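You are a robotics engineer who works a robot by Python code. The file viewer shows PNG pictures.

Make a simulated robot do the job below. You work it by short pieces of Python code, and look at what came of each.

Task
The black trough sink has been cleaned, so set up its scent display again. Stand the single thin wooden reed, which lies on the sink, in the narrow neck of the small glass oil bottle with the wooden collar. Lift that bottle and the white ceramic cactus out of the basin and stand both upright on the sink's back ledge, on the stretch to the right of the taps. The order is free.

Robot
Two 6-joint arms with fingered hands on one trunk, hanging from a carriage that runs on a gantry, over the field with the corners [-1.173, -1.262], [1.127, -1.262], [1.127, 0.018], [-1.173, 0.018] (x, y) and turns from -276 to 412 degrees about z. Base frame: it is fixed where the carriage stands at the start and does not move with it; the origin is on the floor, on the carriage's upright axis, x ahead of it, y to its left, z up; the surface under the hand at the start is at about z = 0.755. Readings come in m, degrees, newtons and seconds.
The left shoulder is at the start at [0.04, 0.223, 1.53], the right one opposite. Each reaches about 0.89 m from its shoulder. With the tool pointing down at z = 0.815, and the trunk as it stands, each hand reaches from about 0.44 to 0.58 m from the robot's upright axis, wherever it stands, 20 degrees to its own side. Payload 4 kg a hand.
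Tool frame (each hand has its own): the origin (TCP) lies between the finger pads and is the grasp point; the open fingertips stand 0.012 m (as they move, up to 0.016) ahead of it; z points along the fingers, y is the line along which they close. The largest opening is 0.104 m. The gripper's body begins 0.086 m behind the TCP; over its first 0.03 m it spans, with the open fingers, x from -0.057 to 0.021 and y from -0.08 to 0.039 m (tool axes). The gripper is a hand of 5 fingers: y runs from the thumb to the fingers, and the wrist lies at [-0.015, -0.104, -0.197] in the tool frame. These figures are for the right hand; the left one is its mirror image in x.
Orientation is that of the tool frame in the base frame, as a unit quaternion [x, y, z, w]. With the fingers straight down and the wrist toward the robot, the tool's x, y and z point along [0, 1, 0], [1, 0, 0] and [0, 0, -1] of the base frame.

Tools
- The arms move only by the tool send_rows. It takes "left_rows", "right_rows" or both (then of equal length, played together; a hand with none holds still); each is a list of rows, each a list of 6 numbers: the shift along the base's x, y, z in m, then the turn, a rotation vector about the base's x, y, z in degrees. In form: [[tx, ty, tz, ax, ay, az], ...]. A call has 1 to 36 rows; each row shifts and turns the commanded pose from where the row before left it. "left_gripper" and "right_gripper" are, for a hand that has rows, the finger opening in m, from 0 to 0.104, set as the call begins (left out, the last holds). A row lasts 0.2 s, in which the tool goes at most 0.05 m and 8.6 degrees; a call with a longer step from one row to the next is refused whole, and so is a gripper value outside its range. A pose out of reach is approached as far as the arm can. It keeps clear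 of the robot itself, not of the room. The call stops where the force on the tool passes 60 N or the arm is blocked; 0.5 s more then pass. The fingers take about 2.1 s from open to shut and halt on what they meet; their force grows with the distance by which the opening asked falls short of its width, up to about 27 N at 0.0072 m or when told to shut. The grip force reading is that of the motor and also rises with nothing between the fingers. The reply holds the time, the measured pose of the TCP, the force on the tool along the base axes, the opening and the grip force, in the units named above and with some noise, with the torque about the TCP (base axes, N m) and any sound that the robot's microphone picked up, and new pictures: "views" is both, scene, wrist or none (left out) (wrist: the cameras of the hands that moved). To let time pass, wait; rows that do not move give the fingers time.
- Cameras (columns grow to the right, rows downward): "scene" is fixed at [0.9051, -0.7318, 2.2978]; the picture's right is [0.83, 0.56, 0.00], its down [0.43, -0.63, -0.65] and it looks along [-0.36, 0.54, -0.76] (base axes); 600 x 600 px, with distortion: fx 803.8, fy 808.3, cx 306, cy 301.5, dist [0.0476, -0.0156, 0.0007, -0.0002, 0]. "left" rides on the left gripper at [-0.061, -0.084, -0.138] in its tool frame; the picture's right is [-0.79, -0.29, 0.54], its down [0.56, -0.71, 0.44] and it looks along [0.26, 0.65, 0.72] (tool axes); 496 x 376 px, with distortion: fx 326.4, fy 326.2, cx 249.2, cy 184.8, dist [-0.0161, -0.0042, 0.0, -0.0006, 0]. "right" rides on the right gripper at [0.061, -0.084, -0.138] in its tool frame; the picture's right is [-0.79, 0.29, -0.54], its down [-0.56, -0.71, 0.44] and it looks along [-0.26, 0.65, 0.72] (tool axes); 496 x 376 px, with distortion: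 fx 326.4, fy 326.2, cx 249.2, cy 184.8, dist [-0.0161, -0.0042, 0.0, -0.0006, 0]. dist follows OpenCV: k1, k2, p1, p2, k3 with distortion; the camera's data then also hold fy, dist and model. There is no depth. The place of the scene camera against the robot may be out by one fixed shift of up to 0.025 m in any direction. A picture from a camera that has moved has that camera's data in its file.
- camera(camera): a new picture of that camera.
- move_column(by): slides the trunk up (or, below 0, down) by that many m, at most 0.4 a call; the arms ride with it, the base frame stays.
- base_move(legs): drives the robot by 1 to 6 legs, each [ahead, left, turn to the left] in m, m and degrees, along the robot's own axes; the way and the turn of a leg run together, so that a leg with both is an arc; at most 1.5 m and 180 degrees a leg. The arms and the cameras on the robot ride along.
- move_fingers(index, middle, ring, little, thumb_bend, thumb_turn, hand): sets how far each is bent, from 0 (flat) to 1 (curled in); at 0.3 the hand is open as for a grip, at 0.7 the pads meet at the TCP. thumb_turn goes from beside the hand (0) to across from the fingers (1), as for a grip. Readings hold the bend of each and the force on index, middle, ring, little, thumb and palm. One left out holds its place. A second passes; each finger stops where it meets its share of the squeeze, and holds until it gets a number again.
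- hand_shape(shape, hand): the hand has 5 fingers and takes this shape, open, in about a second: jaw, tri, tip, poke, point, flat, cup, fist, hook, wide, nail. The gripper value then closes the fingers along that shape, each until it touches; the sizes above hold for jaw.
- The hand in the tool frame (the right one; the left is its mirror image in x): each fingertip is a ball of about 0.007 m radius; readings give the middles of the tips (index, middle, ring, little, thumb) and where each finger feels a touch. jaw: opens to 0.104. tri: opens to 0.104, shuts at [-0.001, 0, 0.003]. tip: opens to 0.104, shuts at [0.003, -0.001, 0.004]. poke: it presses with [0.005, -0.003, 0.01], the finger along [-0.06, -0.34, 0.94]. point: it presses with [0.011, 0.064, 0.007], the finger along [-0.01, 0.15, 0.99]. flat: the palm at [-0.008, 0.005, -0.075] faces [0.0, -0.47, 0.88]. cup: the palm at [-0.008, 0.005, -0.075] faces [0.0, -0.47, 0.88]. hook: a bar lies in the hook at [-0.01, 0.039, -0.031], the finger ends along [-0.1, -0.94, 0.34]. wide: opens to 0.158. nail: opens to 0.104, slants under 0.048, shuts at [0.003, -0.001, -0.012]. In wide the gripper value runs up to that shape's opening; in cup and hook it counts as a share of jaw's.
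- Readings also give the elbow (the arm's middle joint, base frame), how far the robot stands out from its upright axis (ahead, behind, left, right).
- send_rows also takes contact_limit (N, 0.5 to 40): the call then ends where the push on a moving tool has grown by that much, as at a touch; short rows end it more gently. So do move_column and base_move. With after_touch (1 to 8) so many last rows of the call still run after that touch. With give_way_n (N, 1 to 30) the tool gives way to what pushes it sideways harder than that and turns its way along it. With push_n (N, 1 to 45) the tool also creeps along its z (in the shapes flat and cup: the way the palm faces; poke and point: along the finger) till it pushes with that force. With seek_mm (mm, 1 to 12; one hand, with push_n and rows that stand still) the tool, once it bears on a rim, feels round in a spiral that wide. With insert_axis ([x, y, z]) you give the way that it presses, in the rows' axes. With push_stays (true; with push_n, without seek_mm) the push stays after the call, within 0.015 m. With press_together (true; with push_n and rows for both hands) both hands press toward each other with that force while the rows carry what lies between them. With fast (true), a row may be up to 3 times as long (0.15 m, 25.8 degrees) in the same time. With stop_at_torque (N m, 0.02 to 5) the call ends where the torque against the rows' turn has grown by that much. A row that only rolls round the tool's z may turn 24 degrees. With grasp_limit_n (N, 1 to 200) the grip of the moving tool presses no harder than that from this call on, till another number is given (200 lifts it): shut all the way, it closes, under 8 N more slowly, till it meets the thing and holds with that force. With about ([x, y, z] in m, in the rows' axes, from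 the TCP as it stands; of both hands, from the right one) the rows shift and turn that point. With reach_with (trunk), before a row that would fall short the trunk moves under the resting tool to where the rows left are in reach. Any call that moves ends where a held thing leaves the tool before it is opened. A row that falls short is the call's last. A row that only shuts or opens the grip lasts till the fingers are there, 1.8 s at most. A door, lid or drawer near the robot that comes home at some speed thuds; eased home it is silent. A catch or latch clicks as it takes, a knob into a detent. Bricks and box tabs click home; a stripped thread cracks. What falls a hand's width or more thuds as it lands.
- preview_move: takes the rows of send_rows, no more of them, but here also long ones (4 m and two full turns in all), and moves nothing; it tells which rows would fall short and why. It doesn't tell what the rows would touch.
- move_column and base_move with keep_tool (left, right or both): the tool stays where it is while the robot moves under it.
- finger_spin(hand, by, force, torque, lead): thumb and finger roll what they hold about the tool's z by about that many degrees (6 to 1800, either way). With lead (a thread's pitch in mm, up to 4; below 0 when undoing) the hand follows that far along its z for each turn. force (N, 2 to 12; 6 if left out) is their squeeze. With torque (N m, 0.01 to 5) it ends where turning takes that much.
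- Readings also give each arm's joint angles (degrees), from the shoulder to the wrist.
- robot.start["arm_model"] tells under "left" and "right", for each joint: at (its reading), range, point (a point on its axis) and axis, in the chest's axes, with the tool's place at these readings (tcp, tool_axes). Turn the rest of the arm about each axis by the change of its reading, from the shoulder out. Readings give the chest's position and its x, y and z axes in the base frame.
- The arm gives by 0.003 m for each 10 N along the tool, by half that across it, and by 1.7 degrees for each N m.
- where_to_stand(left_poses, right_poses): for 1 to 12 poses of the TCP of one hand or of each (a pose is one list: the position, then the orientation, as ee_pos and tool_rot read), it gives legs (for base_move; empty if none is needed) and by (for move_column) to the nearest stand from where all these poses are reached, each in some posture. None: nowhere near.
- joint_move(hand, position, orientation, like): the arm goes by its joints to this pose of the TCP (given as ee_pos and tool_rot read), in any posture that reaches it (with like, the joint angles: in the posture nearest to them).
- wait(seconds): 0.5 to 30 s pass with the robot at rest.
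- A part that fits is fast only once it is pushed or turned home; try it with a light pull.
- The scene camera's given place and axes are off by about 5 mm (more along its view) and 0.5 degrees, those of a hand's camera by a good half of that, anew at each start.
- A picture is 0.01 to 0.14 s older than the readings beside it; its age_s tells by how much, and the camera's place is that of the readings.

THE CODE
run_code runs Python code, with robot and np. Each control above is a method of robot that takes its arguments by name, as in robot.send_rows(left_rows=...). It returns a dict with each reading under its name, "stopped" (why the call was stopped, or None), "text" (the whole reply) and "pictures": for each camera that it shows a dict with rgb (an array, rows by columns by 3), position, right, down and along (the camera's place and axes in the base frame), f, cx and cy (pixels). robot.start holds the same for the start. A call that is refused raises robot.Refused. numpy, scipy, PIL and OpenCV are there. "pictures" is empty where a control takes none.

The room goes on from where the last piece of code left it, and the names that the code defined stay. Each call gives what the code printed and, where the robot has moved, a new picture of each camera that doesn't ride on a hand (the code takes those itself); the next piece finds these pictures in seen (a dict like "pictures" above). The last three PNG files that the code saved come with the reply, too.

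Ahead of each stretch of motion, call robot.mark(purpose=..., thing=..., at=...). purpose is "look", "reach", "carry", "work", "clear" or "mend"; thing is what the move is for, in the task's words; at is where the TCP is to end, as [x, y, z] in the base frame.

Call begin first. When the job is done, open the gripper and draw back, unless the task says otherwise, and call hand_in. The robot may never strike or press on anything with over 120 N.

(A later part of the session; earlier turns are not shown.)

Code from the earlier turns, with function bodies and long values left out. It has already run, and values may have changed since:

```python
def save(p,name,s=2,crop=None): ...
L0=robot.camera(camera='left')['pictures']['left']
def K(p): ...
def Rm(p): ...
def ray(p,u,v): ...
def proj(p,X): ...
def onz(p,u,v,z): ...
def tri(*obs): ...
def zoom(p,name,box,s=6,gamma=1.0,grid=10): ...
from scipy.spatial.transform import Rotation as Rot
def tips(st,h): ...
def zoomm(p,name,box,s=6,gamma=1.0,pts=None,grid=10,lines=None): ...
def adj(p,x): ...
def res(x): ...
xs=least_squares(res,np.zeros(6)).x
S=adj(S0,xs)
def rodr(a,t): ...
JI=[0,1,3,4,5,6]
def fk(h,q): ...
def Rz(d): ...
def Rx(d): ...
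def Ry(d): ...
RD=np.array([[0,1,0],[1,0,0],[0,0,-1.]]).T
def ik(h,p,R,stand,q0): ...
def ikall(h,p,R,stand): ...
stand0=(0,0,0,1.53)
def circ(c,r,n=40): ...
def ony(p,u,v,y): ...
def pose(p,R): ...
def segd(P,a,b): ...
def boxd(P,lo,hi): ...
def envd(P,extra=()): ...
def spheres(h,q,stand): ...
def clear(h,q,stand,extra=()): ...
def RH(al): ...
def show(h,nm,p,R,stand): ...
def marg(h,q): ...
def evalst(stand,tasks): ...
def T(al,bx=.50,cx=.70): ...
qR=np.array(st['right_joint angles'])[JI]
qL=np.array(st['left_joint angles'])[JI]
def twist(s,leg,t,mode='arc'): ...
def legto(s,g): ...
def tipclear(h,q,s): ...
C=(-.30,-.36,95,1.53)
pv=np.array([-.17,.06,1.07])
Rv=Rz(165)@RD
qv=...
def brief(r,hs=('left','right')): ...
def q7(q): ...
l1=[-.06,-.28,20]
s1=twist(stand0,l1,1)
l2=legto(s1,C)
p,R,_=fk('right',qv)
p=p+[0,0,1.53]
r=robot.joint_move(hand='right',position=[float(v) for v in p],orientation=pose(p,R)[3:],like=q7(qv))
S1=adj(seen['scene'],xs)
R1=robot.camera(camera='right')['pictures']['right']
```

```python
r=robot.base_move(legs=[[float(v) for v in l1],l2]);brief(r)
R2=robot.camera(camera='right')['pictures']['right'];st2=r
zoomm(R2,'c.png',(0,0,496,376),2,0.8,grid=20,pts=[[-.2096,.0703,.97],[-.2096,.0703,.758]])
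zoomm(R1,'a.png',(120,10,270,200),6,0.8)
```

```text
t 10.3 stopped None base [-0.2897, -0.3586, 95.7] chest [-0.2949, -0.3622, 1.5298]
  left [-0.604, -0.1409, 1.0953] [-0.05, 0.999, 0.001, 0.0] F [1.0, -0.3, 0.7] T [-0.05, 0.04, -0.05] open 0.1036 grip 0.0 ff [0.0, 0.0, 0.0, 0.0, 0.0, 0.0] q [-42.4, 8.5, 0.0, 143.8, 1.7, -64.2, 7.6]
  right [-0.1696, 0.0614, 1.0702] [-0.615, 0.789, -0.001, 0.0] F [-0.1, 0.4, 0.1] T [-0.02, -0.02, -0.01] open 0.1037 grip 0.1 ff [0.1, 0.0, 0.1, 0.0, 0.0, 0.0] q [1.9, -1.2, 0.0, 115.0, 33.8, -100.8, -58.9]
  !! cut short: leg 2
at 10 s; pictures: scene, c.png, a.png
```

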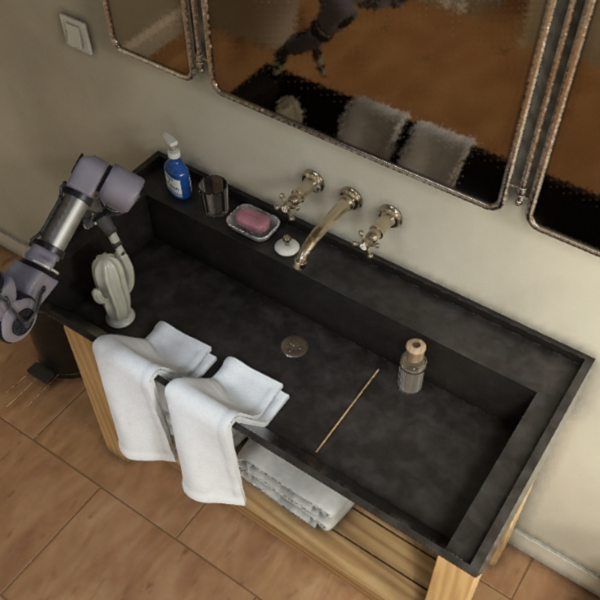

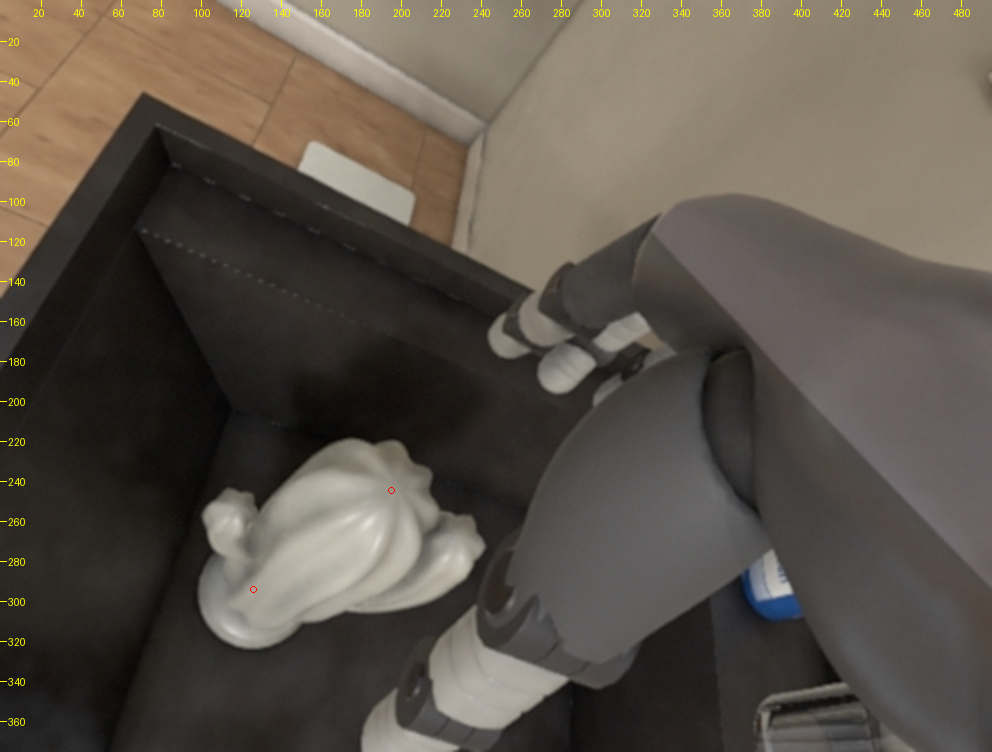

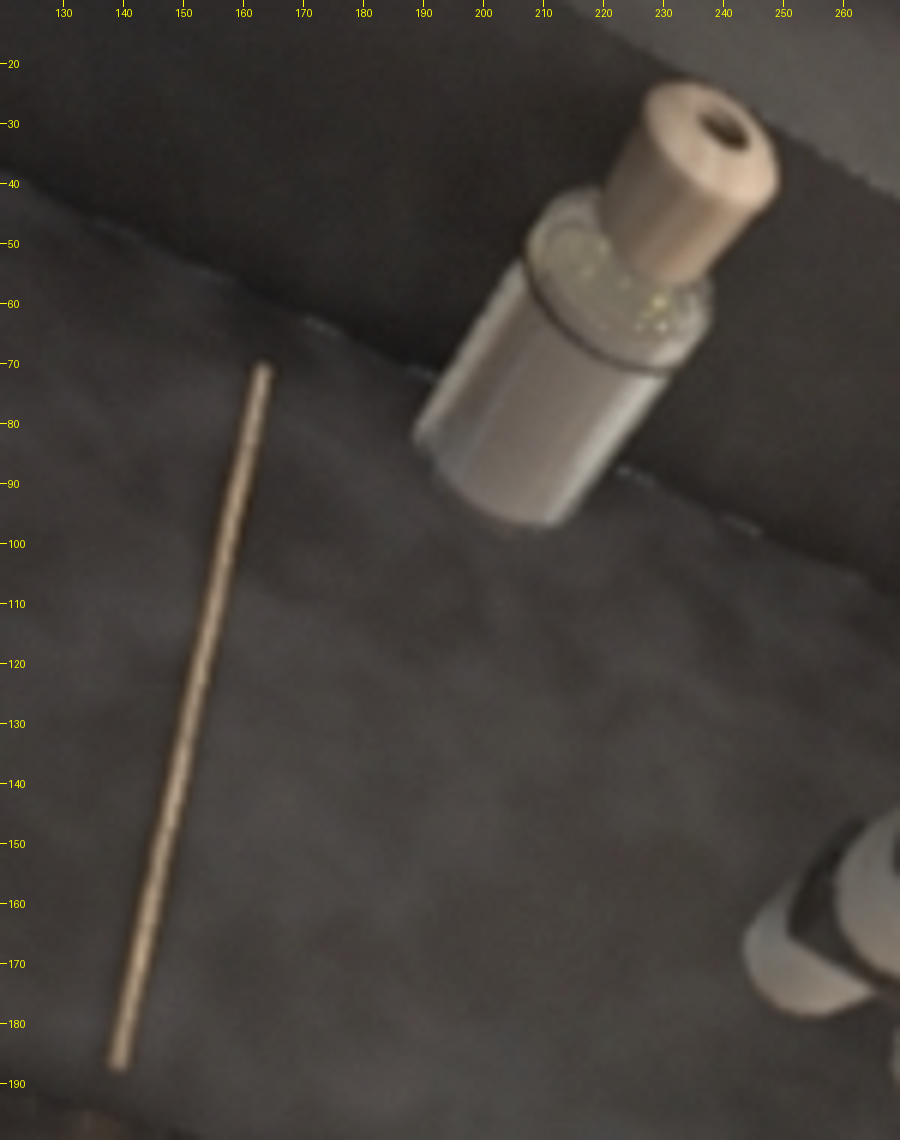

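```python
print(r['text'][:300]);print([l for l in r['text'].split('\n') if not l.startswith(('left','right'))])
S2=adj(seen['scene'],xs)
zoomm(R2,'a.png',(90,205,255,335),6,1.2)
print('apex',tri((S,103.3,256.5),(R2,195.5,243)))
print('big',tri((S,119,251.5),(R2,233,268)))
print('small',tri((S,94.5,290.5),(R2,114,253)))
print('bottle',tri((S,415.8,344.3),(L0,263.2,152.2),(R1,240.2,31)))
print('reed far',tri((S,378.3,368.7),(L0,330,234.7),(R1,163.3,70.5)))
print('reed near',tri((S,316,451.5),(L0,494,135),(R1,139.2,187.5)))
print('corner',tri((S,536,392),(L0,208,84.5),(R1,339,85)))
print('rimcorner',tri((S,594,359),(R1,358,53)))
zoomm(R1,'b.png',(260,0,390,130),7,0.6)
```

```text
time: 10.3
left_ee_pos: [-0.604, -0.1409, 1.0953]
left_tool_rot: [-0.05, 0.999, 0.001, 0.0]
left_ft_force: [1.0, -0.3, 0.7]
left_wrist_torque: [-0.05, 0.04, -0.05]
left_opening: 0.1036
left_grip_force: 0.0
left_shape: jaw
left_bend: [0.3, 0.3, 0.3, 0.3, 0.3, 0.98]
left_finger forces: [0.0, 0.0, 0.0,
['time: 10.3', 'trunk travel left (down, up): [-0.703, 0.097]', 'robot x, y, heading: [-0.2897, -0.3586, 95.7]', 'stands out: [0.487, 0.235, 0.349, 0.32]', 'chest position: [-0.2949, -0.3622, 1.5298]', 'chest axes: [[-0.1001, 0.995, 0.0], [-0.995, -0.1001, 0.0001], [0.0001, 0.0, 1.0]]', 'cut short: leg 2']
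apex (array([-0.2092,  0.0693,  0.974 ]), [0.000476111547518333, 0.0004761115475183119])
big (array([-0.2068,  0.1154,  0.9539]), [0.0010778445658800456, 0.0010778445658800931])
small (array([-0.2072,  0.0201,  0.9043]), [0.00029653653598585094, 0.00029653653598587886])
bottle (array([0.4911, 0.3002, 0.9099]), [0.0019708559319971584, 0.002122360392070304, 0.0018796212095989332])
reed far (array([0.4082, 0.2994, 0.7557]), [0.0020766656306915195, 0.0017244973476527072, 0.0016033145067510595])
reed near (array([0.4087, 0.0315, 0.7548]), [0.0016145308094052237, 0.0010224424731309406, 0.0020705594788897374])
corner (array([0.7569, 0.344 , 0.8937]), [0.001629593128904857, 0.0021097535328467336, 0.0023944259195332355])
rimcorner (array([0.8249, 0.4744, 0.9176]), [9.224967859983982e-05, 9.224967859966872e-05])
at 10 s; pictures: a.png, b.png
```

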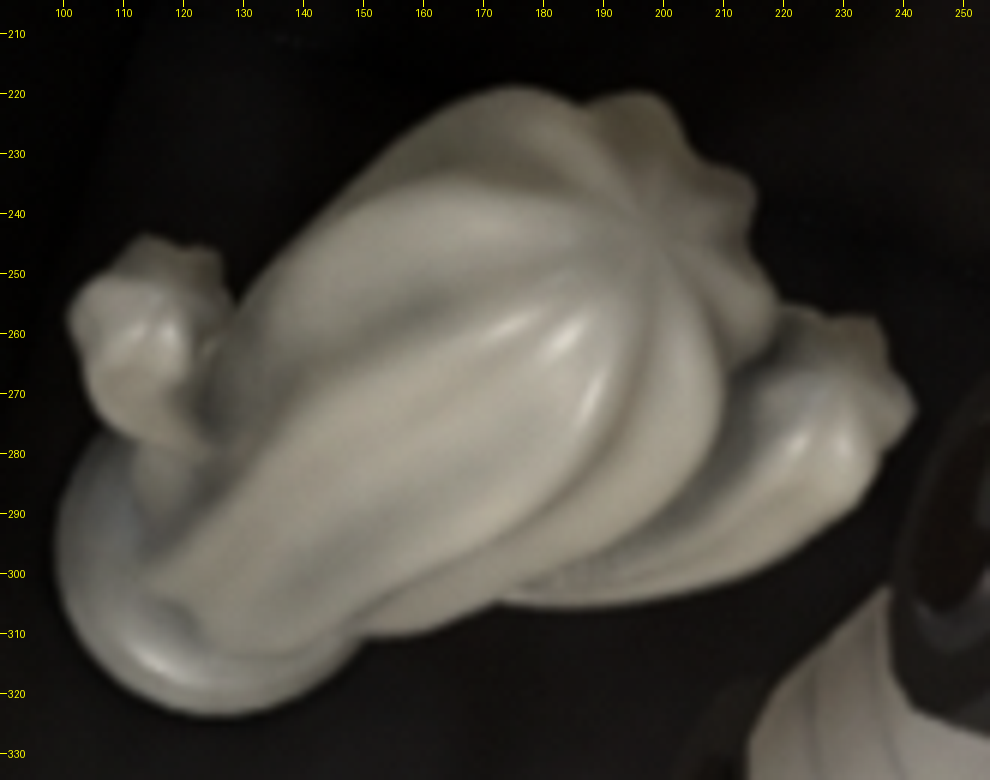

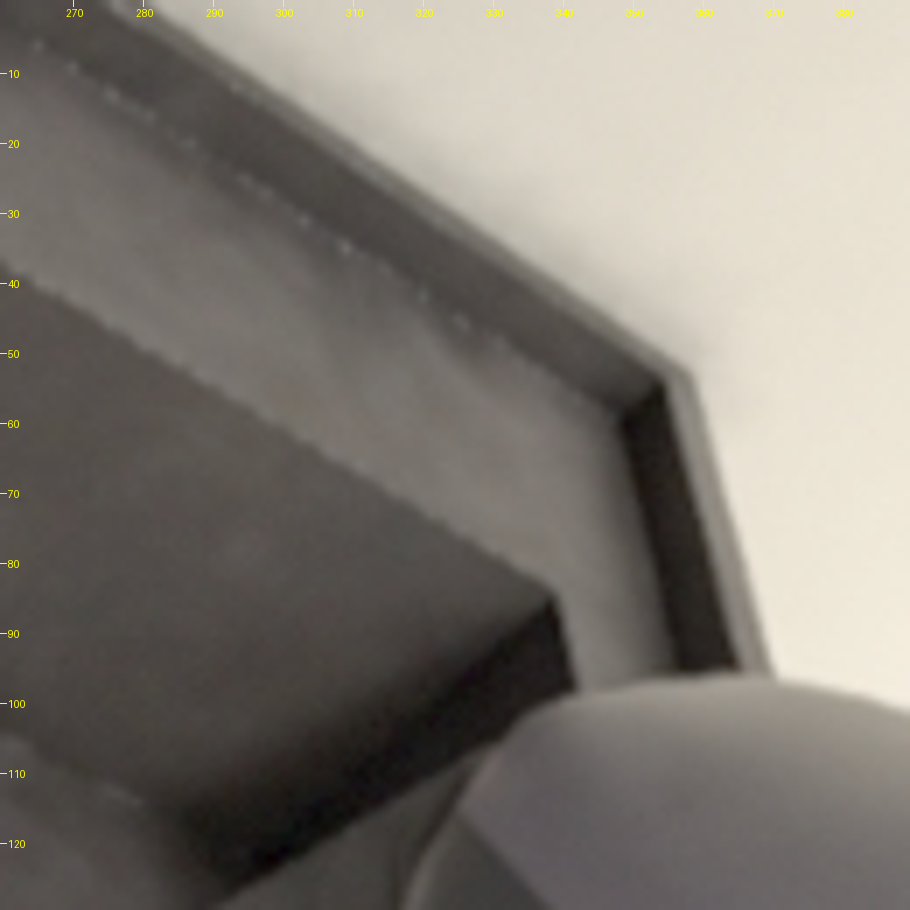

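```python
from scipy.interpolate import PchipInterpolator, CubicSpline
def cur(r,h): return np.array(r[h+'_ee_pos']),Rot.from_quat(r[h+'_tool_rot']).as_matrix()
def standof(r):
    c=r['chest position'];a=r['chest axes'][0];return (c[0],c[1],float(np.degrees(np.arctan2(a[1],a[0]))),c[2])
def path(wps,n=None,v=.035,w=7.,ease=True):
    # smooth path through waypoints [(p,R),...] -> list of poses
    P=np.array([a[0] for a in wps],float);Q=np.array([Rot.from_matrix(a[1]).as_quat() for a in wps])
    for i in range(1,len(Q)):
        if Q[i]@Q[i-1]<0: Q[i]*=-1
    d=[max(np.linalg.norm(P[i+1]-P[i])/v,np.degrees(Rot.from_matrix(wps[i+1][1]@wps[i][1].T).magnitude())/w,1e-3) for i in range(len(P)-1)]
    s=np.r_[0,np.cumsum(d)];fp=PchipInterpolator(s,P);fq=PchipInterpolator(s,Q)
    if n is None: n=int(np.ceil(s[-1]))+(2 if ease else 0)
    sp=np.ones(n)
    if ease and n>=5: sp[[0,-1]]=.35;sp[[1,-2]]=.75
    elif ease and n>=3: sp[[0,-1]]=.6
    u=np.r_[0,np.cumsum(sp)]/sp.sum()*s[-1]
    return [(fp(t),Rot.from_quat(fq(t)).as_matrix()) for t in u]
def rows(ps):
    return [[float(x) for x in np.r_[b[0]-a[0],np.degrees(Rot.from_matrix(b[1]@a[1].T).as_rotvec())]] for a,b in zip(ps[:-1],ps[1:])]
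def check(h,ps,r,extra=(),stand=None,q=None,verbose=True):
    s=stand or standof(r);q=np.array(r[h+'_joint angles'])[JI] if q is None else q;out=[]
    for p,R in ps:
        q,e,_=ik(h,p,R,s,q);out.append((q,e,clear(h,q,s,extra)))
    rw=np.array(rows(ps))
    if verbose: print(h,'n',len(rw),'maxstep',np.linalg.norm(rw[:,:3],axis=1).max().round(3),np.linalg.norm(rw[:,3:],axis=1).max().round(1),'err',round(max(o[1] for o in out),4),'marg',np.min([marg(h,o[0]) for o in out],axis=0).round(),'dq',np.abs(np.diff([o[0] for o in out],axis=0)).max().round(),'clear',min(o[2] for o in out),'end',out[-1][0].round())
    return out
cc=np.array([-.2092,.0697])
prof=[(.965,.018),(.95,.028),(.935,.032),(.92,.033),(.90,.032),(.87,.029)]
zoomm(R2,'a.png',(90,205,255,335),6,1.0,lines=[circ([*cc,z],rr) for z,rr in prof])
zoomm(S2,'b.png',(70,235,160,340),9,0.9,lines=[circ([*cc,z],rr) for z,rr in prof])
Rg=Rz(182)@RD
ps=path([cur(r,'right'),((cc[0],cc[1],1.005),Rz(180)@RD),((cc[0],cc[1],.922),Rg)],v=.022)
check('right',ps,r);print(robot.preview_move(right_rows=rows(ps))['text'])
```

```text
right n 10 maxstep 0.021 4.2 err 0.0 marg [ 68.  16.  29. 130.  14.  85.] dq 5.0 clear (0.107, 'towel', 9) end [  9.  -5.  80.  32. -86. -87.]
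every row is in reach
right fingertips at the last pose, as now bent (base frame): [[-0.266, 0.056, 0.919], [-0.268, 0.077, 0.918], [-0.269, 0.098, 0.922], [-0.266, 0.122, 0.94], [-0.15, 0.071, 0.92]]
at 10 s; pictures: scene, a.png, b.png
```

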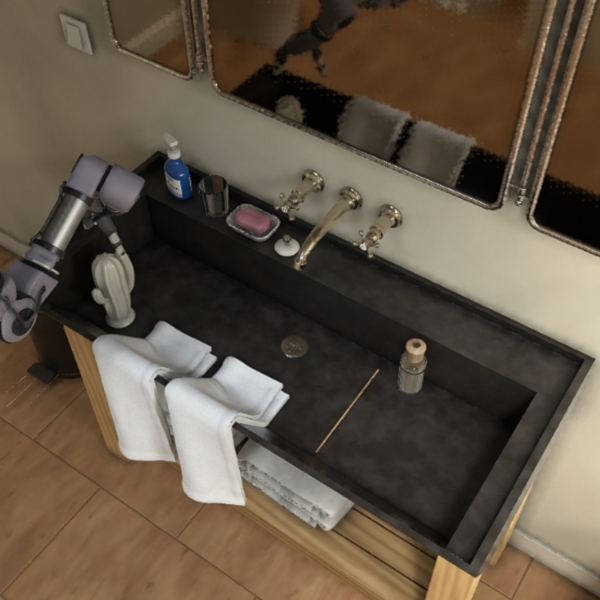

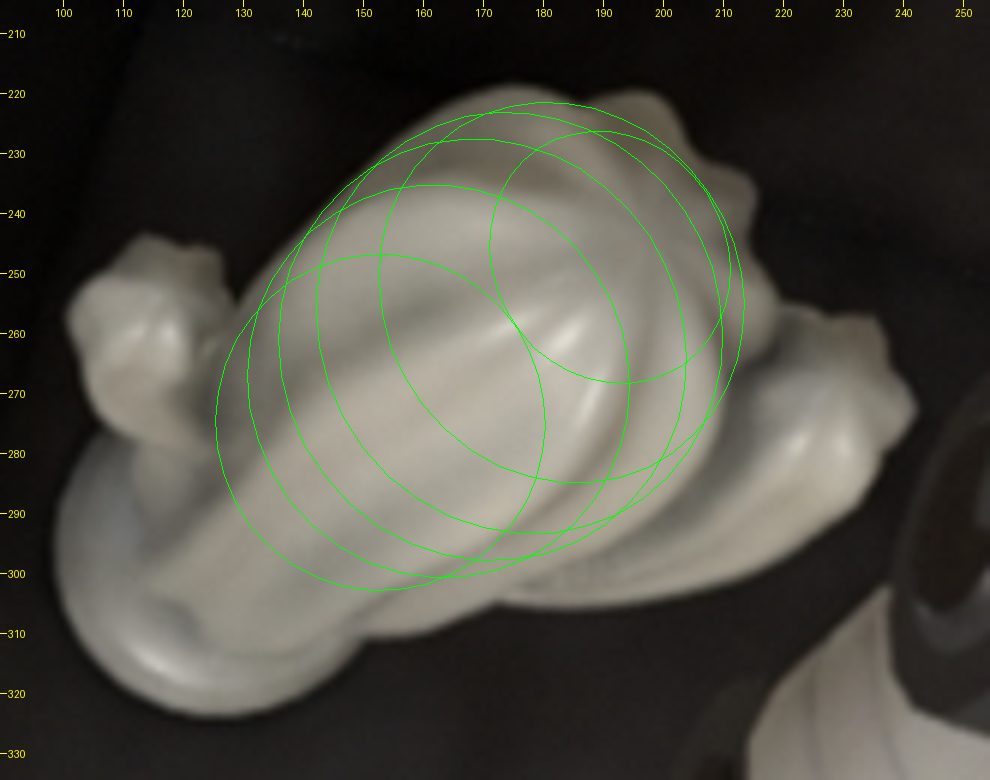

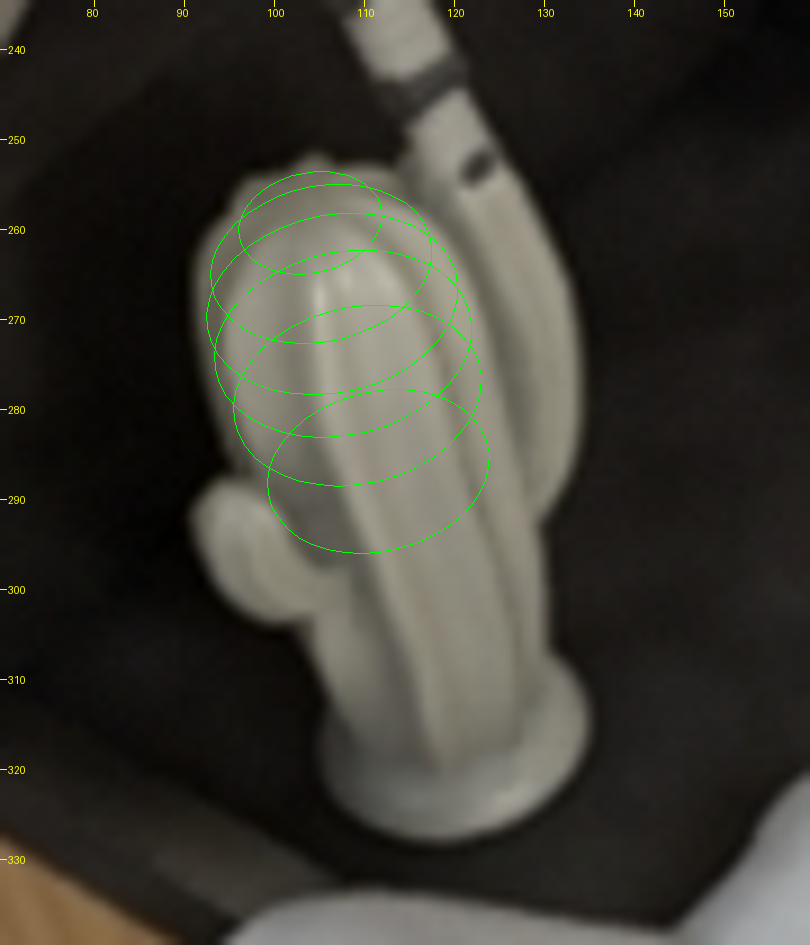

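```python
ps=path([cur(r,'right'),((cc[0],cc[1],1.005),Rz(180)@RD),((cc[0],cc[1],.924),Rz(180)@RD)],v=.02)
robot.mark(purpose='reach',thing='white ceramic cactus',at=[float(cc[0]),float(cc[1]),.924])
r=robot.send_rows(right_rows=rows(ps),views='wrist');brief(r,['right'])
R3=r['pictures']['right']
zoomm(R3,'a.png',(0,0,496,376),2,0.9,grid=20,lines=[circ([*cc,z],rr) for z,rr in prof])
```

```text
t 12.8 stopped None base [-0.2898, -0.3587, 95.8] chest [-0.295, -0.3623, 1.5299]
  right [-0.21, 0.0696, 0.9251] [-0.707, 0.707, 0.0, -0.001] F [-0.3, 0.1, -0.1] T [0.04, -0.02, 0.03] open 0.1037 grip 0.1 ff [0.0, 0.0, 0.1, 0.0, 0.1, 0.1] q [7.8, -5.4, 0.0, 81.3, 31.6, -85.4, -85.1]
at 13 s; pictures: scene, a.png
```

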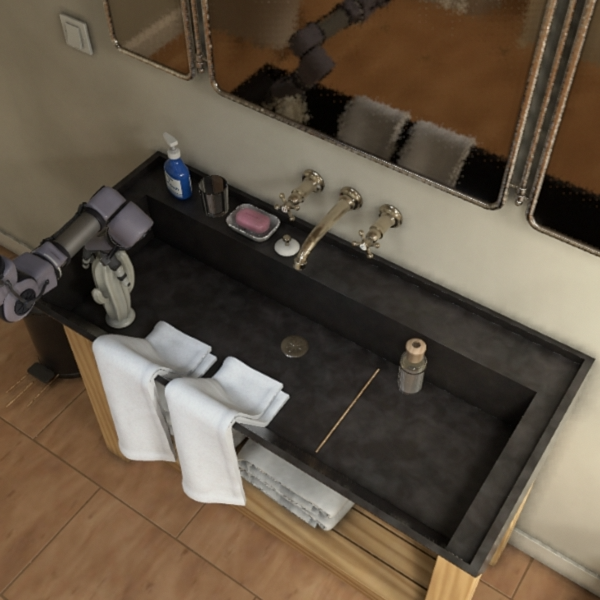

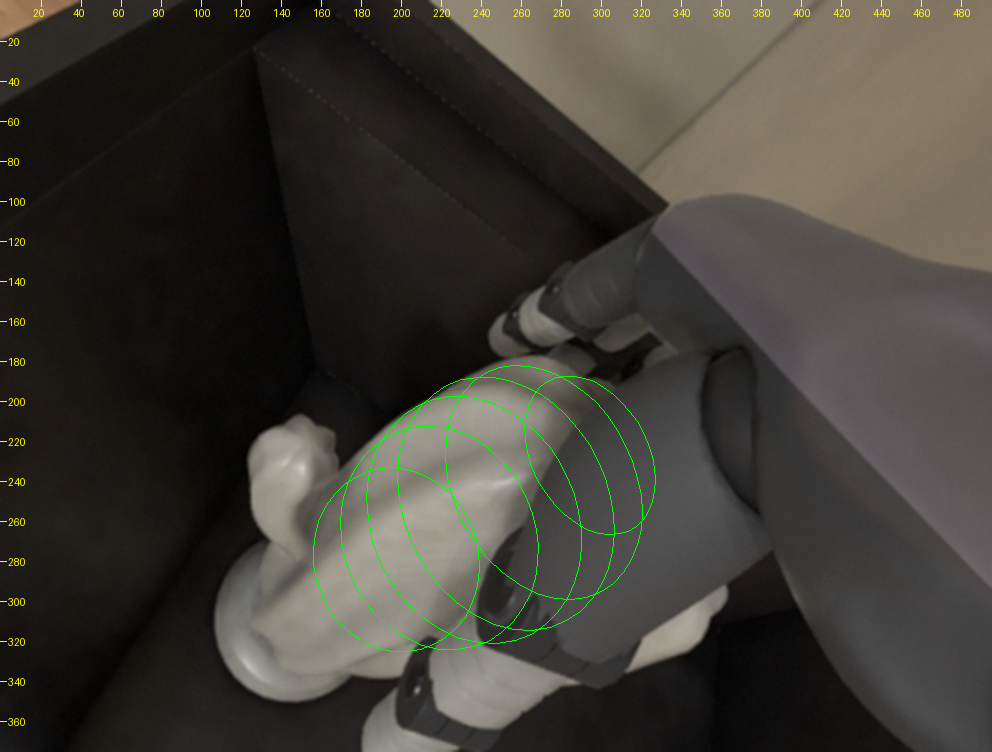

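```python
Z=[0.]*6
r=robot.send_rows(right_rows=[Z],right_gripper=.052,views='wrist');brief(r,['right'])
print(r['right_fingertips'],r['right_bend']);print([l for l in r['text'].split('\n') if 'touch' in l])
R4=r['pictures']['right']
zoomm(R4,'a.png',(0,0,496,376),2,0.9,grid=20,lines=[circ([*cc,z],rr) for z,rr in prof])
```

```text
t 14.3 stopped None base [-0.2898, -0.3587, 95.8] chest [-0.2949, -0.3624, 1.5298]
  right [-0.2086, 0.0695, 0.9243] [-0.706, 0.708, 0.0, 0.0] F [0.7, 0.1, 0.2] T [0.0, 0.06, 0.0] open 0.0603 grip 27.6 ff [9.8, 6.7, 0.0, 0.0, 16.9, 0.0] q [7.7, -5.4, 0.0, 81.4, 31.5, -85.4, -85.1]
[[0.009, 0.0377, 0.0044], [-0.0097, 0.0383, 0.005], [-0.0292, 0.0325, 0.0002], [-0.0497, 0.0335, -0.0122], [0.0, -0.038, 0.0033]] [0.47, 0.45, 0.5, 0.51, 0.47, 1.0]
['right_touch: [[0.0078, 0.0331, 0.0034], [-0.0093, 0.0336, 0.004], -, -, [-0.0017, -0.0318, 0.0029]]']
at 14 s; pictures: scene, a.png
```

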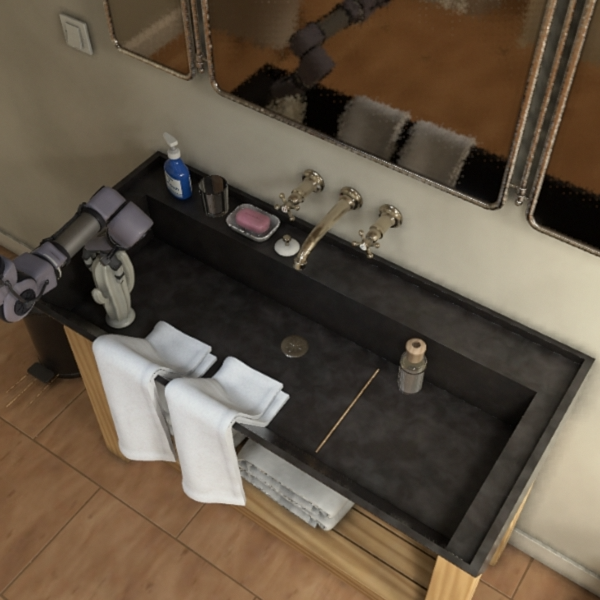

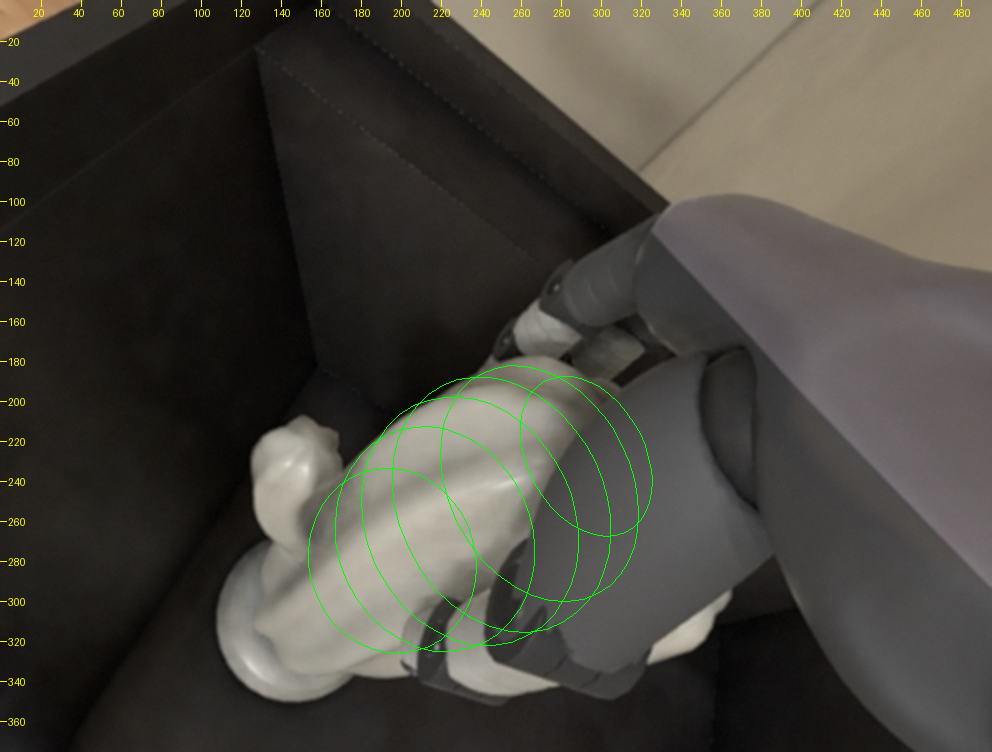

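```python
p0,R0_=cur(r,'right');s=standof(r)
pc=np.array([s[0],s[1],0])+Rz(s[2])@np.array([.42,-.165,1.10])
ps=path([(p0,R0_),(p0+[0,0,.05],R0_),(pc,Rz(s[2]+8)@RD)],v=.022,w=7)
check('right',ps,r)
robot.mark(purpose='carry',thing='white ceramic cactus',at=[.70,.397,1.066])
r=robot.send_rows(right_rows=rows(ps),views='wrist');brief(r,['right'])
print(r['right_fingertips'],[l for l in r['text'].split('\n') if 'touch' in l])
R5=r['pictures']['right']
zoomm(R5,'a.png',(0,0,496,376),2,0.9,grid=20)
```

```text
right n 16 maxstep 0.02 10.7 err 0.0057 marg [ 60.   0.  22. 132.  18.  87.] dq 8.0 clear (0.108, 'towel', 9) end [ -6. -23. 122. -11. -79. -20.]
Traceback (most recent call last):
  File "code22", line 7, in <module>
    r=robot.send_rows(right_rows=rows(ps),views='wrist');brief(r,['right'])
Refused: row 12 steps farther than a row can; nothing moved
at 14 s; pictures: scene
```

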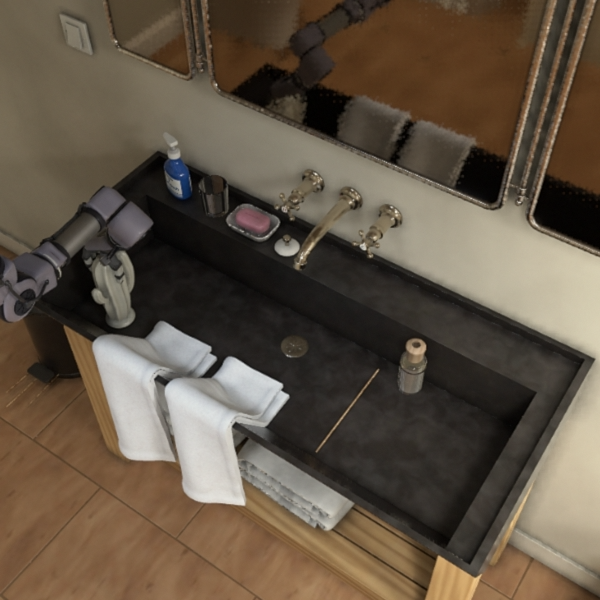

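```python
def path(wps,n=None,v=.035,w=7.,ease=True):
    P=np.array([a[0] for a in wps],float);Q=np.array([Rot.from_matrix(a[1]).as_quat() for a in wps])
    for i in range(1,len(Q)):
        if Q[i]@Q[i-1]<0: Q[i]*=-1
    d=[max(np.linalg.norm(P[i+1]-P[i])/v,np.degrees(Rot.from_matrix(wps[i+1][1]@wps[i][1].T).magnitude())/w,1e-3) for i in range(len(P)-1)]
    s=np.r_[0,np.cumsum(d)];fp=PchipInterpolator(s,P);fq=PchipInterpolator(s,Q)
    ss=np.linspace(0,s[-1],400);RR=Rot.from_quat(fq(ss))
    ds=np.maximum(np.linalg.norm(np.diff(fp(ss),axis=0),axis=1)/v,np.degrees((RR[1:]*RR[:-1].inv()).magnitude())/w)+1e-9
    A=np.r_[0,np.cumsum(ds)]
    if n is None: n=int(np.ceil(A[-1]))+(2 if ease else 0)
    sp=np.ones(n)
    if ease and n>=5: sp[[0,-1]]=.35;sp[[1,-2]]=.75
    elif ease and n>=3: sp[[0,-1]]=.6
    u=np.interp(np.r_[0,np.cumsum(sp)]/sp.sum()*A[-1],A,ss)
    return [(fp(t),Rot.from_quat(fq(t)).as_matrix()) for t in u]
pc=np.array([s[0],s[1],0])+Rz(s[2])@np.array([.42,-.21,1.10])
ps=path([(p0,R0_),(p0+[0,0,.05],R0_),(pc,Rz(s[2]+15)@RD)],v=.022,w=7)
o=check('right',ps,r)
assert max(a[1] for a in o)<.001
r=robot.send_rows(right_rows=rows(ps),views='wrist');brief(r,['right'])
print(r['right_fingertips'],[l for l in r['text'].split('\n') if 'touch' in l])
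R5=r['pictures']['right']
zoomm(R5,'a.png',(0,0,496,376),2,0.9,grid=20)
```

```text
right n 16 maxstep 0.021 6.6 err 0.0 marg [ 61.  13.  20. 132.  18.  87.] dq 7.0 clear (0.108, 'towel', 9) end [ -5. -10. 124.   2. -83. -19.]
t 18.0 stopped None base [-0.2898, -0.3587, 95.8] chest [-0.295, -0.3624, 1.5298]
  right [-0.1297, 0.0767, 1.0991] [-0.181, 0.983, -0.001, 0.0] F [-0.1, 0.5, -3.5] T [-0.02, 0.04, 0.0] open 0.0567 grip 17.5 ff [10.6, 6.7, 1.1, 0.0, 17.7, 0.0] q [-5.5, -10.4, 0.0, 124.3, 1.2, -83.4, -19.2]
[[0.0086, 0.0359, 0.0038], [-0.0097, 0.0386, 0.0043], [-0.0292, 0.0308, -0.0008], [-0.0497, 0.0311, -0.012], [0.0009, -0.0382, 0.0032]] ['right_touch: [[0.0081, 0.0314, 0.0039], [-0.0105, 0.0332, 0.004], [-0.0255, 0.0264, 0.0003], -, [0.0001, -0.0339, 0.003]]']
at 18 s; pictures: scene, a.png
```

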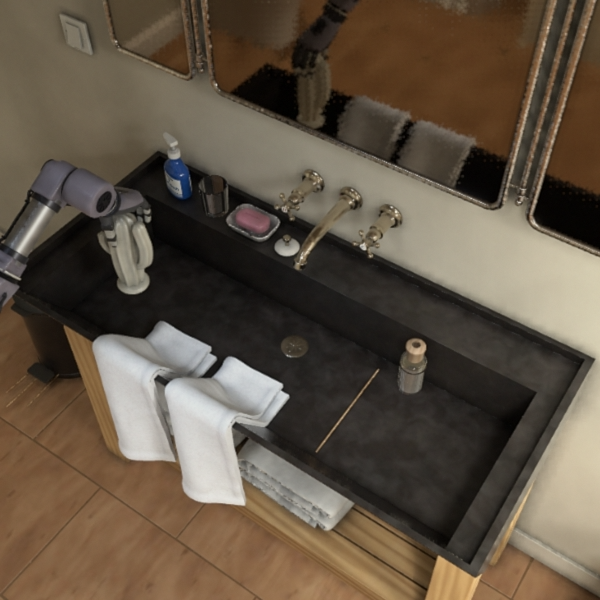

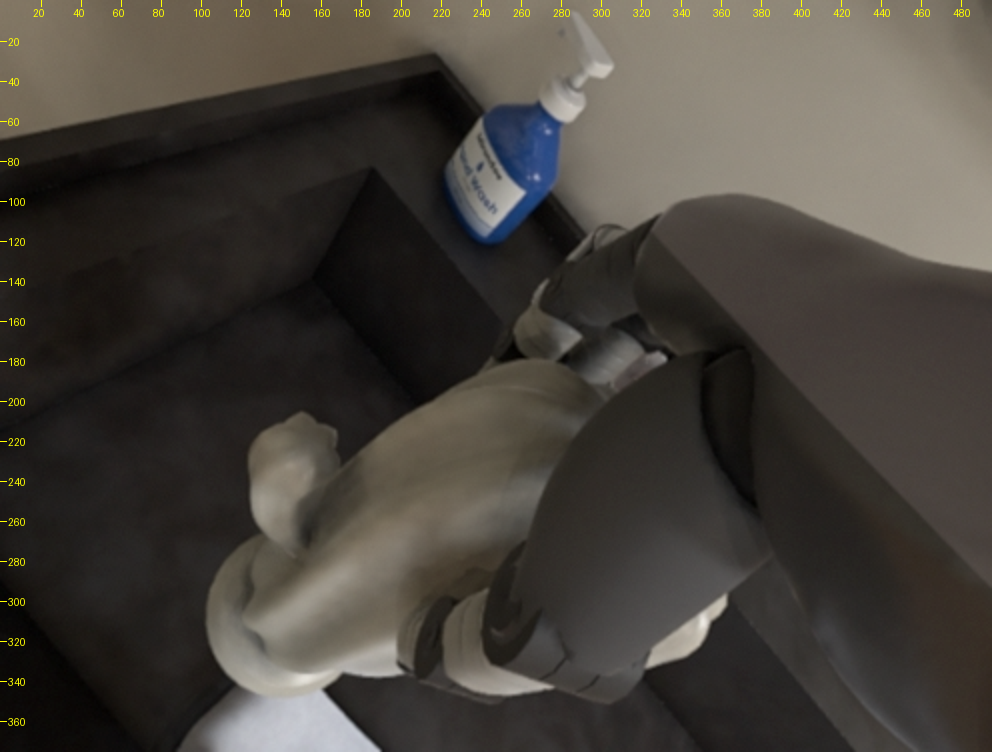

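```python
F=(.51,-.24,85,1.53);s=standof(r);leg=legto(s,F);print(leg)
for t in np.linspace(0,1,6):
    u=twist(s,leg,t);print(np.round(u,3),np.array([u[0],u[1],0])+Rz(u[2])@np.array([.42,-.21,1.10]),np.array([u[0],u[1],0])+Rz(u[2])@np.array([.25,.286,1.096]))
r=robot.base_move(legs=[leg]);brief(r);st3=r
S3=adj(r['pictures']['scene'],xs)
R6=robot.camera(camera='right')['pictures']['right'];L1=robot.camera(camera='left')['pictures']['left']
zoomm(R6,'a.png',(0,0,496,376),2,0.8,grid=20,pts=[[.491,.3,.91],[.757,.344,.894],[.408,.3,.755]])
zoomm(L1,'b.png',(0,0,496,376),2,0.8,grid=20,pts=[[.491,.3,.91],[.408,.3,.755]])
```

```text
[0.11721322165283728, -0.806982485261037, -10.7624759813569]
[-0.295 -0.362 95.762  1.53 ] [-0.1282  0.0766  1.1   ] [-0.6047 -0.1424  1.096 ]
[-0.136 -0.326 93.61   1.53 ] [0.0471 0.1065 1.1   ] [-0.4372 -0.0944  1.096 ]
[ 0.024 -0.295 91.457  1.53 ] [0.2234 0.1299 1.1   ] [-0.2681 -0.0527  1.096 ]
[ 0.185 -0.271 89.305  1.53 ] [0.4004 0.1466 1.1   ] [-0.0976 -0.0173  1.096 ]
[ 0.347 -0.252 87.152  1.53 ] [0.578  0.1567 1.1   ] [0.0742 0.0116 1.096 ]
[ 0.51 -0.24 85.    1.53] [0.7558 0.1601 1.1   ] [0.2469 0.034  1.096 ]
t 22.5 stopped None base [0.4935, -0.2403, 84.3] chest [0.4944, -0.2405, 1.5301]
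  left [0.2359, 0.0368, 1.0953] [0.051, 0.999, 0.0, 0.0] F [0.7, 0.3, -0.1] T [0.0, 0.03, 0.0] open 0.1036 grip 0.2 ff [0.0, 0.0, 0.0, 0.1, 0.0, 0.0] q [-42.4, 8.5, 0.0, 143.8, 1.7, -64.3, 7.6]
  right [0.743, 0.1545, 1.0994] [-0.085, 0.996, 0.0, 0.002] F [-0.5, -0.8, -3.6] T [-0.03, 0.02, 0.0] open 0.0572 grip 19.7 ff [10.7, 7.2, 1.2, 0.0, 18.5, 0.1] q [-5.6, -10.2, 0.0, 124.3, 1.4, -83.3, -19.3]
at 22 s; pictures: scene, a.png, b.png
```

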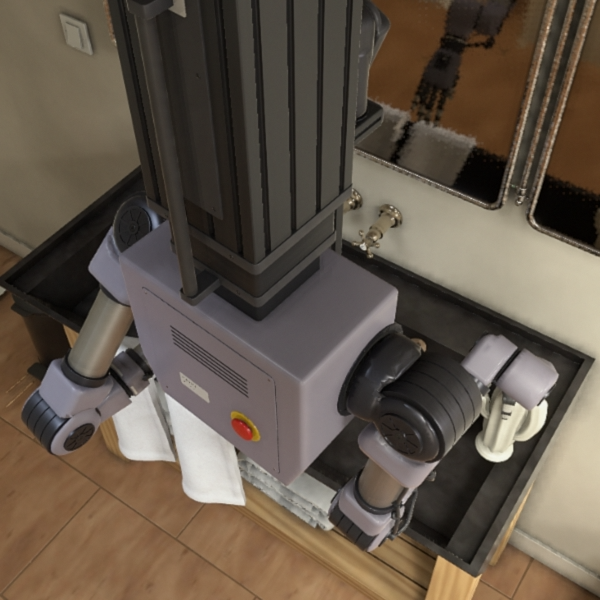

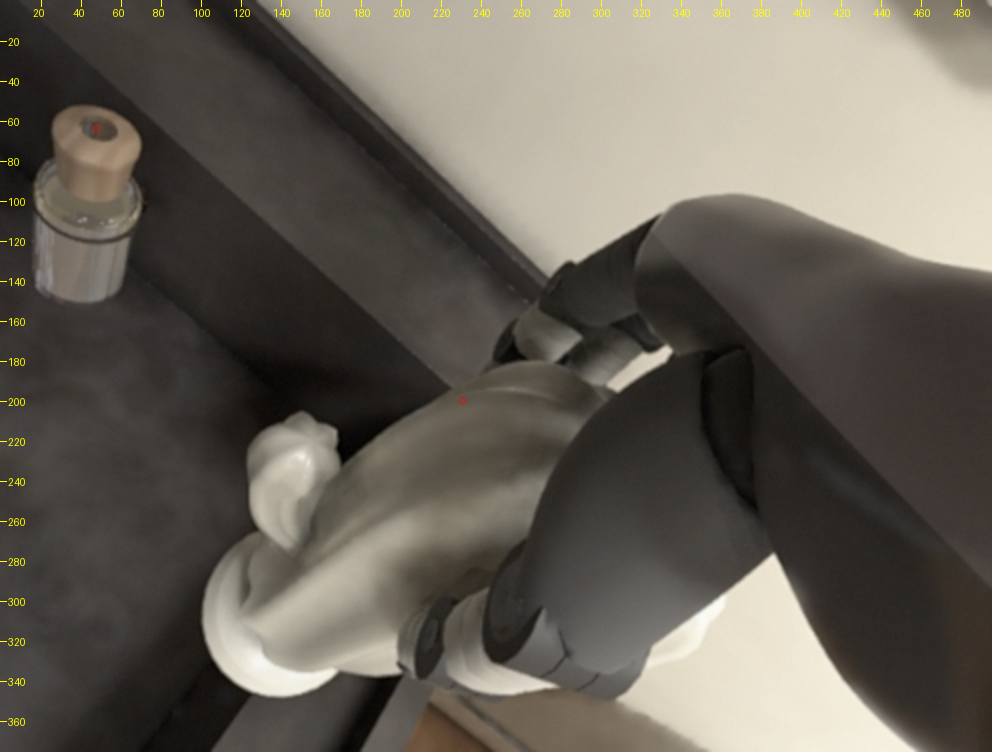

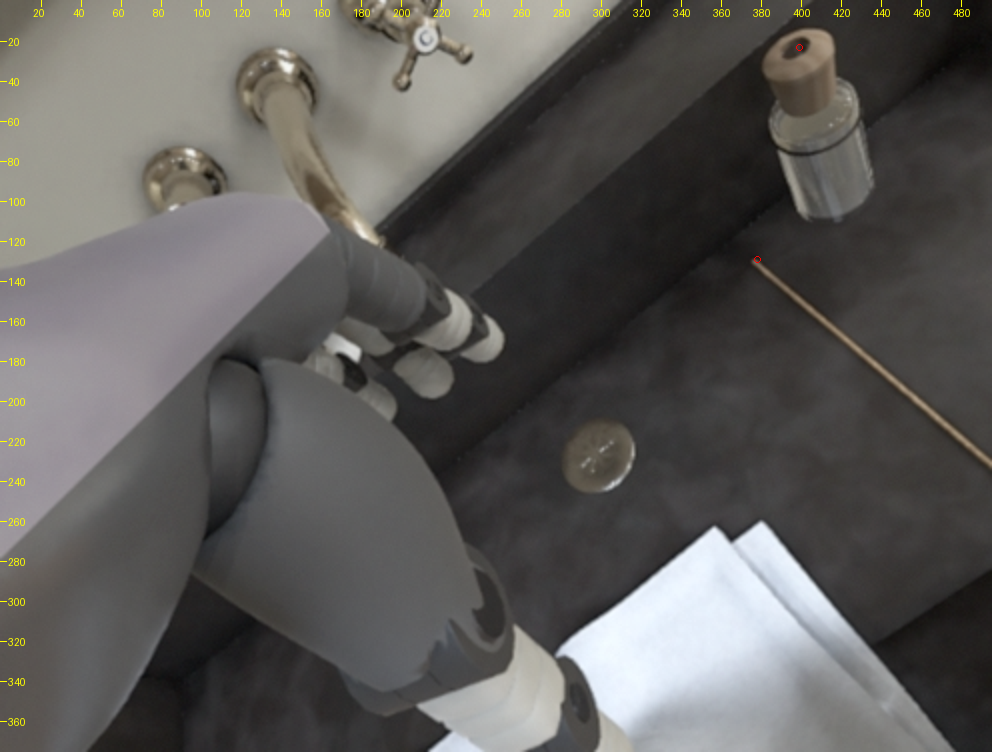

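```python
BX,BY=.545,.400
def T2(al):
    return [('left','bpick',(.491,.3,.885),Rz(20)@RD,[15,-21,74,11,-69,-60]),
    ('left','blift',(.491,.3,1.05),Rz(50)@RD,[15,-21,74,11,-69,-60]),
    ('left','bplace',(BX,BY,1.025),Rz(90)@RD,[15,-21,74,11,-69,-30]),
    ('left','bup',(BX,BY-.02,1.10),Rz(85)@RD,[15,-21,74,11,-69,-30]),
    ('left','rpick',(.408,.085,.75),RD,[-8,-10,80,28,-75,-99]),
    ('left','ins0',(BX,BY,1.29),RH(al),[8,-17,95,55,-37,22]),
    ('left','ins1',(BX,BY,1.125),RH(al),[8,-17,95,55,-37,22]),
    ('right','look',(.76,.25,1.13),Rz(135)@RD,[20,-10,90,10,-80,-40])]
best=[]
for x in (.494,.53,.57,.61):
  for y in (-.24,-.2,-.16):
    for hd in (68,76,84.3):
        o=evalst((x,y,hd,1.53),T2(30)); best.append((min(a[3] for a in o),(x,y,hd,1.53),o))
best.sort(key=lambda a:-a[0])
for b_ in best[:4]:
    print(b_[0],b_[1])
    for a,tk in zip(b_[2],T2(30)): print('   ',a[0],a[1].round(),round(a[2],4),clear(tk[0],a[1],b_[1]))
print(proj(S,[[BX,BY,1.052],[BX,BY,1.29]]))
print('ledge edge',[onz(R6,u,v,.894) for u,v in[(20,10),(110,88),(215,182)]],'back',[onz(R6,u,v,.894) for u,v in[(150,43),(262,150)]],'rim',[onz(R6,u,v,.916) for u,v in[(132,3),(272,135)]])
zoom(R6,'a.png',(0,0,300,200),4,0.7,20)
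```

```text
6.4851561876467905 (0.494, -0.24, 68, 1.53)
    bpick [ 14.   2.  66.  34. -57. -61.] 0.0 (0.045, 'ledge', 12)
    blift [  5.  -6. 103.   6. -73. -19.] 0.0 (0.105, 'mirror', 12)
    bplace [ 23. -13.  66. -31. -57.  33.] 0.0 (0.043, 'wall', 12)
    bup [ 21. -17.  84. -28. -70.  19.] 0.0 (0.028, 'mirror', 12)
    rpick [ -6.   4.  61.  52. -52. -99.] 0.0 (0.029, 'towel', 9)
    ins0 [  4. -11. 109.   0. -23.  79.] 0.0 (0.051, 'mirror', 12)
    ins1 [ 2. -4. 88. 51. -1. 35.] 0.0 (0.075, 'mirror', 11)
    look [ 28. -16.  88.  18. -97. -56.] 0.0 (0.138, 'mirror', 12)
3.081741186326498 (0.61, -0.24, 84.3, 1.53)
    bpick [ 25.   0.  49.  38. -62. -79.] 0.0 (0.045, 'ledge', 12)
    blift [ 12.  -6.  96.  14. -77. -34.] 0.0 (0.105, 'mirror', 12)
    bplace [ 26. -17.  61. -25. -53.  17.] 0.0 (0.043, 'wall', 12)
    bup [ 24. -20.  80. -22. -67.   4.] 0.0 (0.028, 'mirror', 12)
    rpick [   8.    7.   43.   53.  -61. -116.] 0.0 (0.029, 'towel', 9)
    ins0 [  9.  -9. 107.  30. -33.  55.] 0.0 (0.051, 'mirror', 12)
    ins1 [  8.  -0.  83.  85. -17.   6.] 0.0 (0.075, 'mirror', 11)
    look [ 16. -18. 106.  10. -97. -46.] 0.0 (0.138, 'mirror', 12)
2.96975552575924 (0.57, -0.24, 76, 1.53)
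    bpick [ 17.   3.  61.  38. -61. -70.] 0.0 (0.045, 'ledge', 12)
    blift [  7.  -3. 102.  13. -76. -26.] 0.0 (0.105, 'mirror', 12)
    bplace [ 23. -14.  67. -26. -56.  23.] 0.0 (0.043, 'wall', 12)
    bup [ 21. -16.  85. -23. -70.  11.] 0.0 (0.028, 'mirror', 12)
    rpick [  -1.    8.   54.   55.  -57. -108.] 0.0 (0.029, 'towel', 9)
    ins0 [  5.  -7. 110.  18. -28.  67.] 0.0 (0.051, 'mirror', 12)
    ins1 [ 3.  1. 89. 77. -9. 14.] 0.0 (0.075, 'mirror', 11)
    look [ 20. -20.  98.  11. -97. -52.] 0.0 (0.138, 'mirror', 12)
2.2767593943877937 (0.53, -0.24, 76, 1.53)
    bpick [ 19.  -1.  58.  34. -59. -69.] 0.0 (0.045, 'ledge', 12)
    blift [  8. -10.  99.   7. -75. -27.] 0.0 (0.105, 'mirror', 12)
    bplace [ 25. -17.  62. -32. -54.  28.] 0.0 (0.043, 'wall', 12)
    bup [ 23. -21.  80. -28. -67.  13.] 0.0 (0.028, 'mirror', 12)
    rpick [  -0.    4.   55.   50.  -56. -105.] 0.0 (0.029, 'towel', 9)
    ins0 [  7. -14. 108.  15. -28.  62.] 0.0 (0.051, 'mirror', 12)
    ins1 [ 5. -4. 87. 74. -9. 13.] 0.0 (0.075, 'mirror', 11)
    look [ 22. -13.  98.  18. -98. -50.] 0.0 (0.138, 'mirror', 12)
[[469.5728 283.2633]
 [489.343  198.0011]]
ledge edge [array([0.4039, 0.3442, 0.894 ]), array([0.5431, 0.3479, 0.894 ]), array([0.7249, 0.3485, 0.894 ])] back [array([0.5133, 0.4675, 0.894 ]), array([0.751, 0.465, 0.894])] rim [array([0.4589, 0.48  , 0.916 ]), array([0.7462, 0.4831, 0.916 ])]
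at 22 s; pictures: a.png
```

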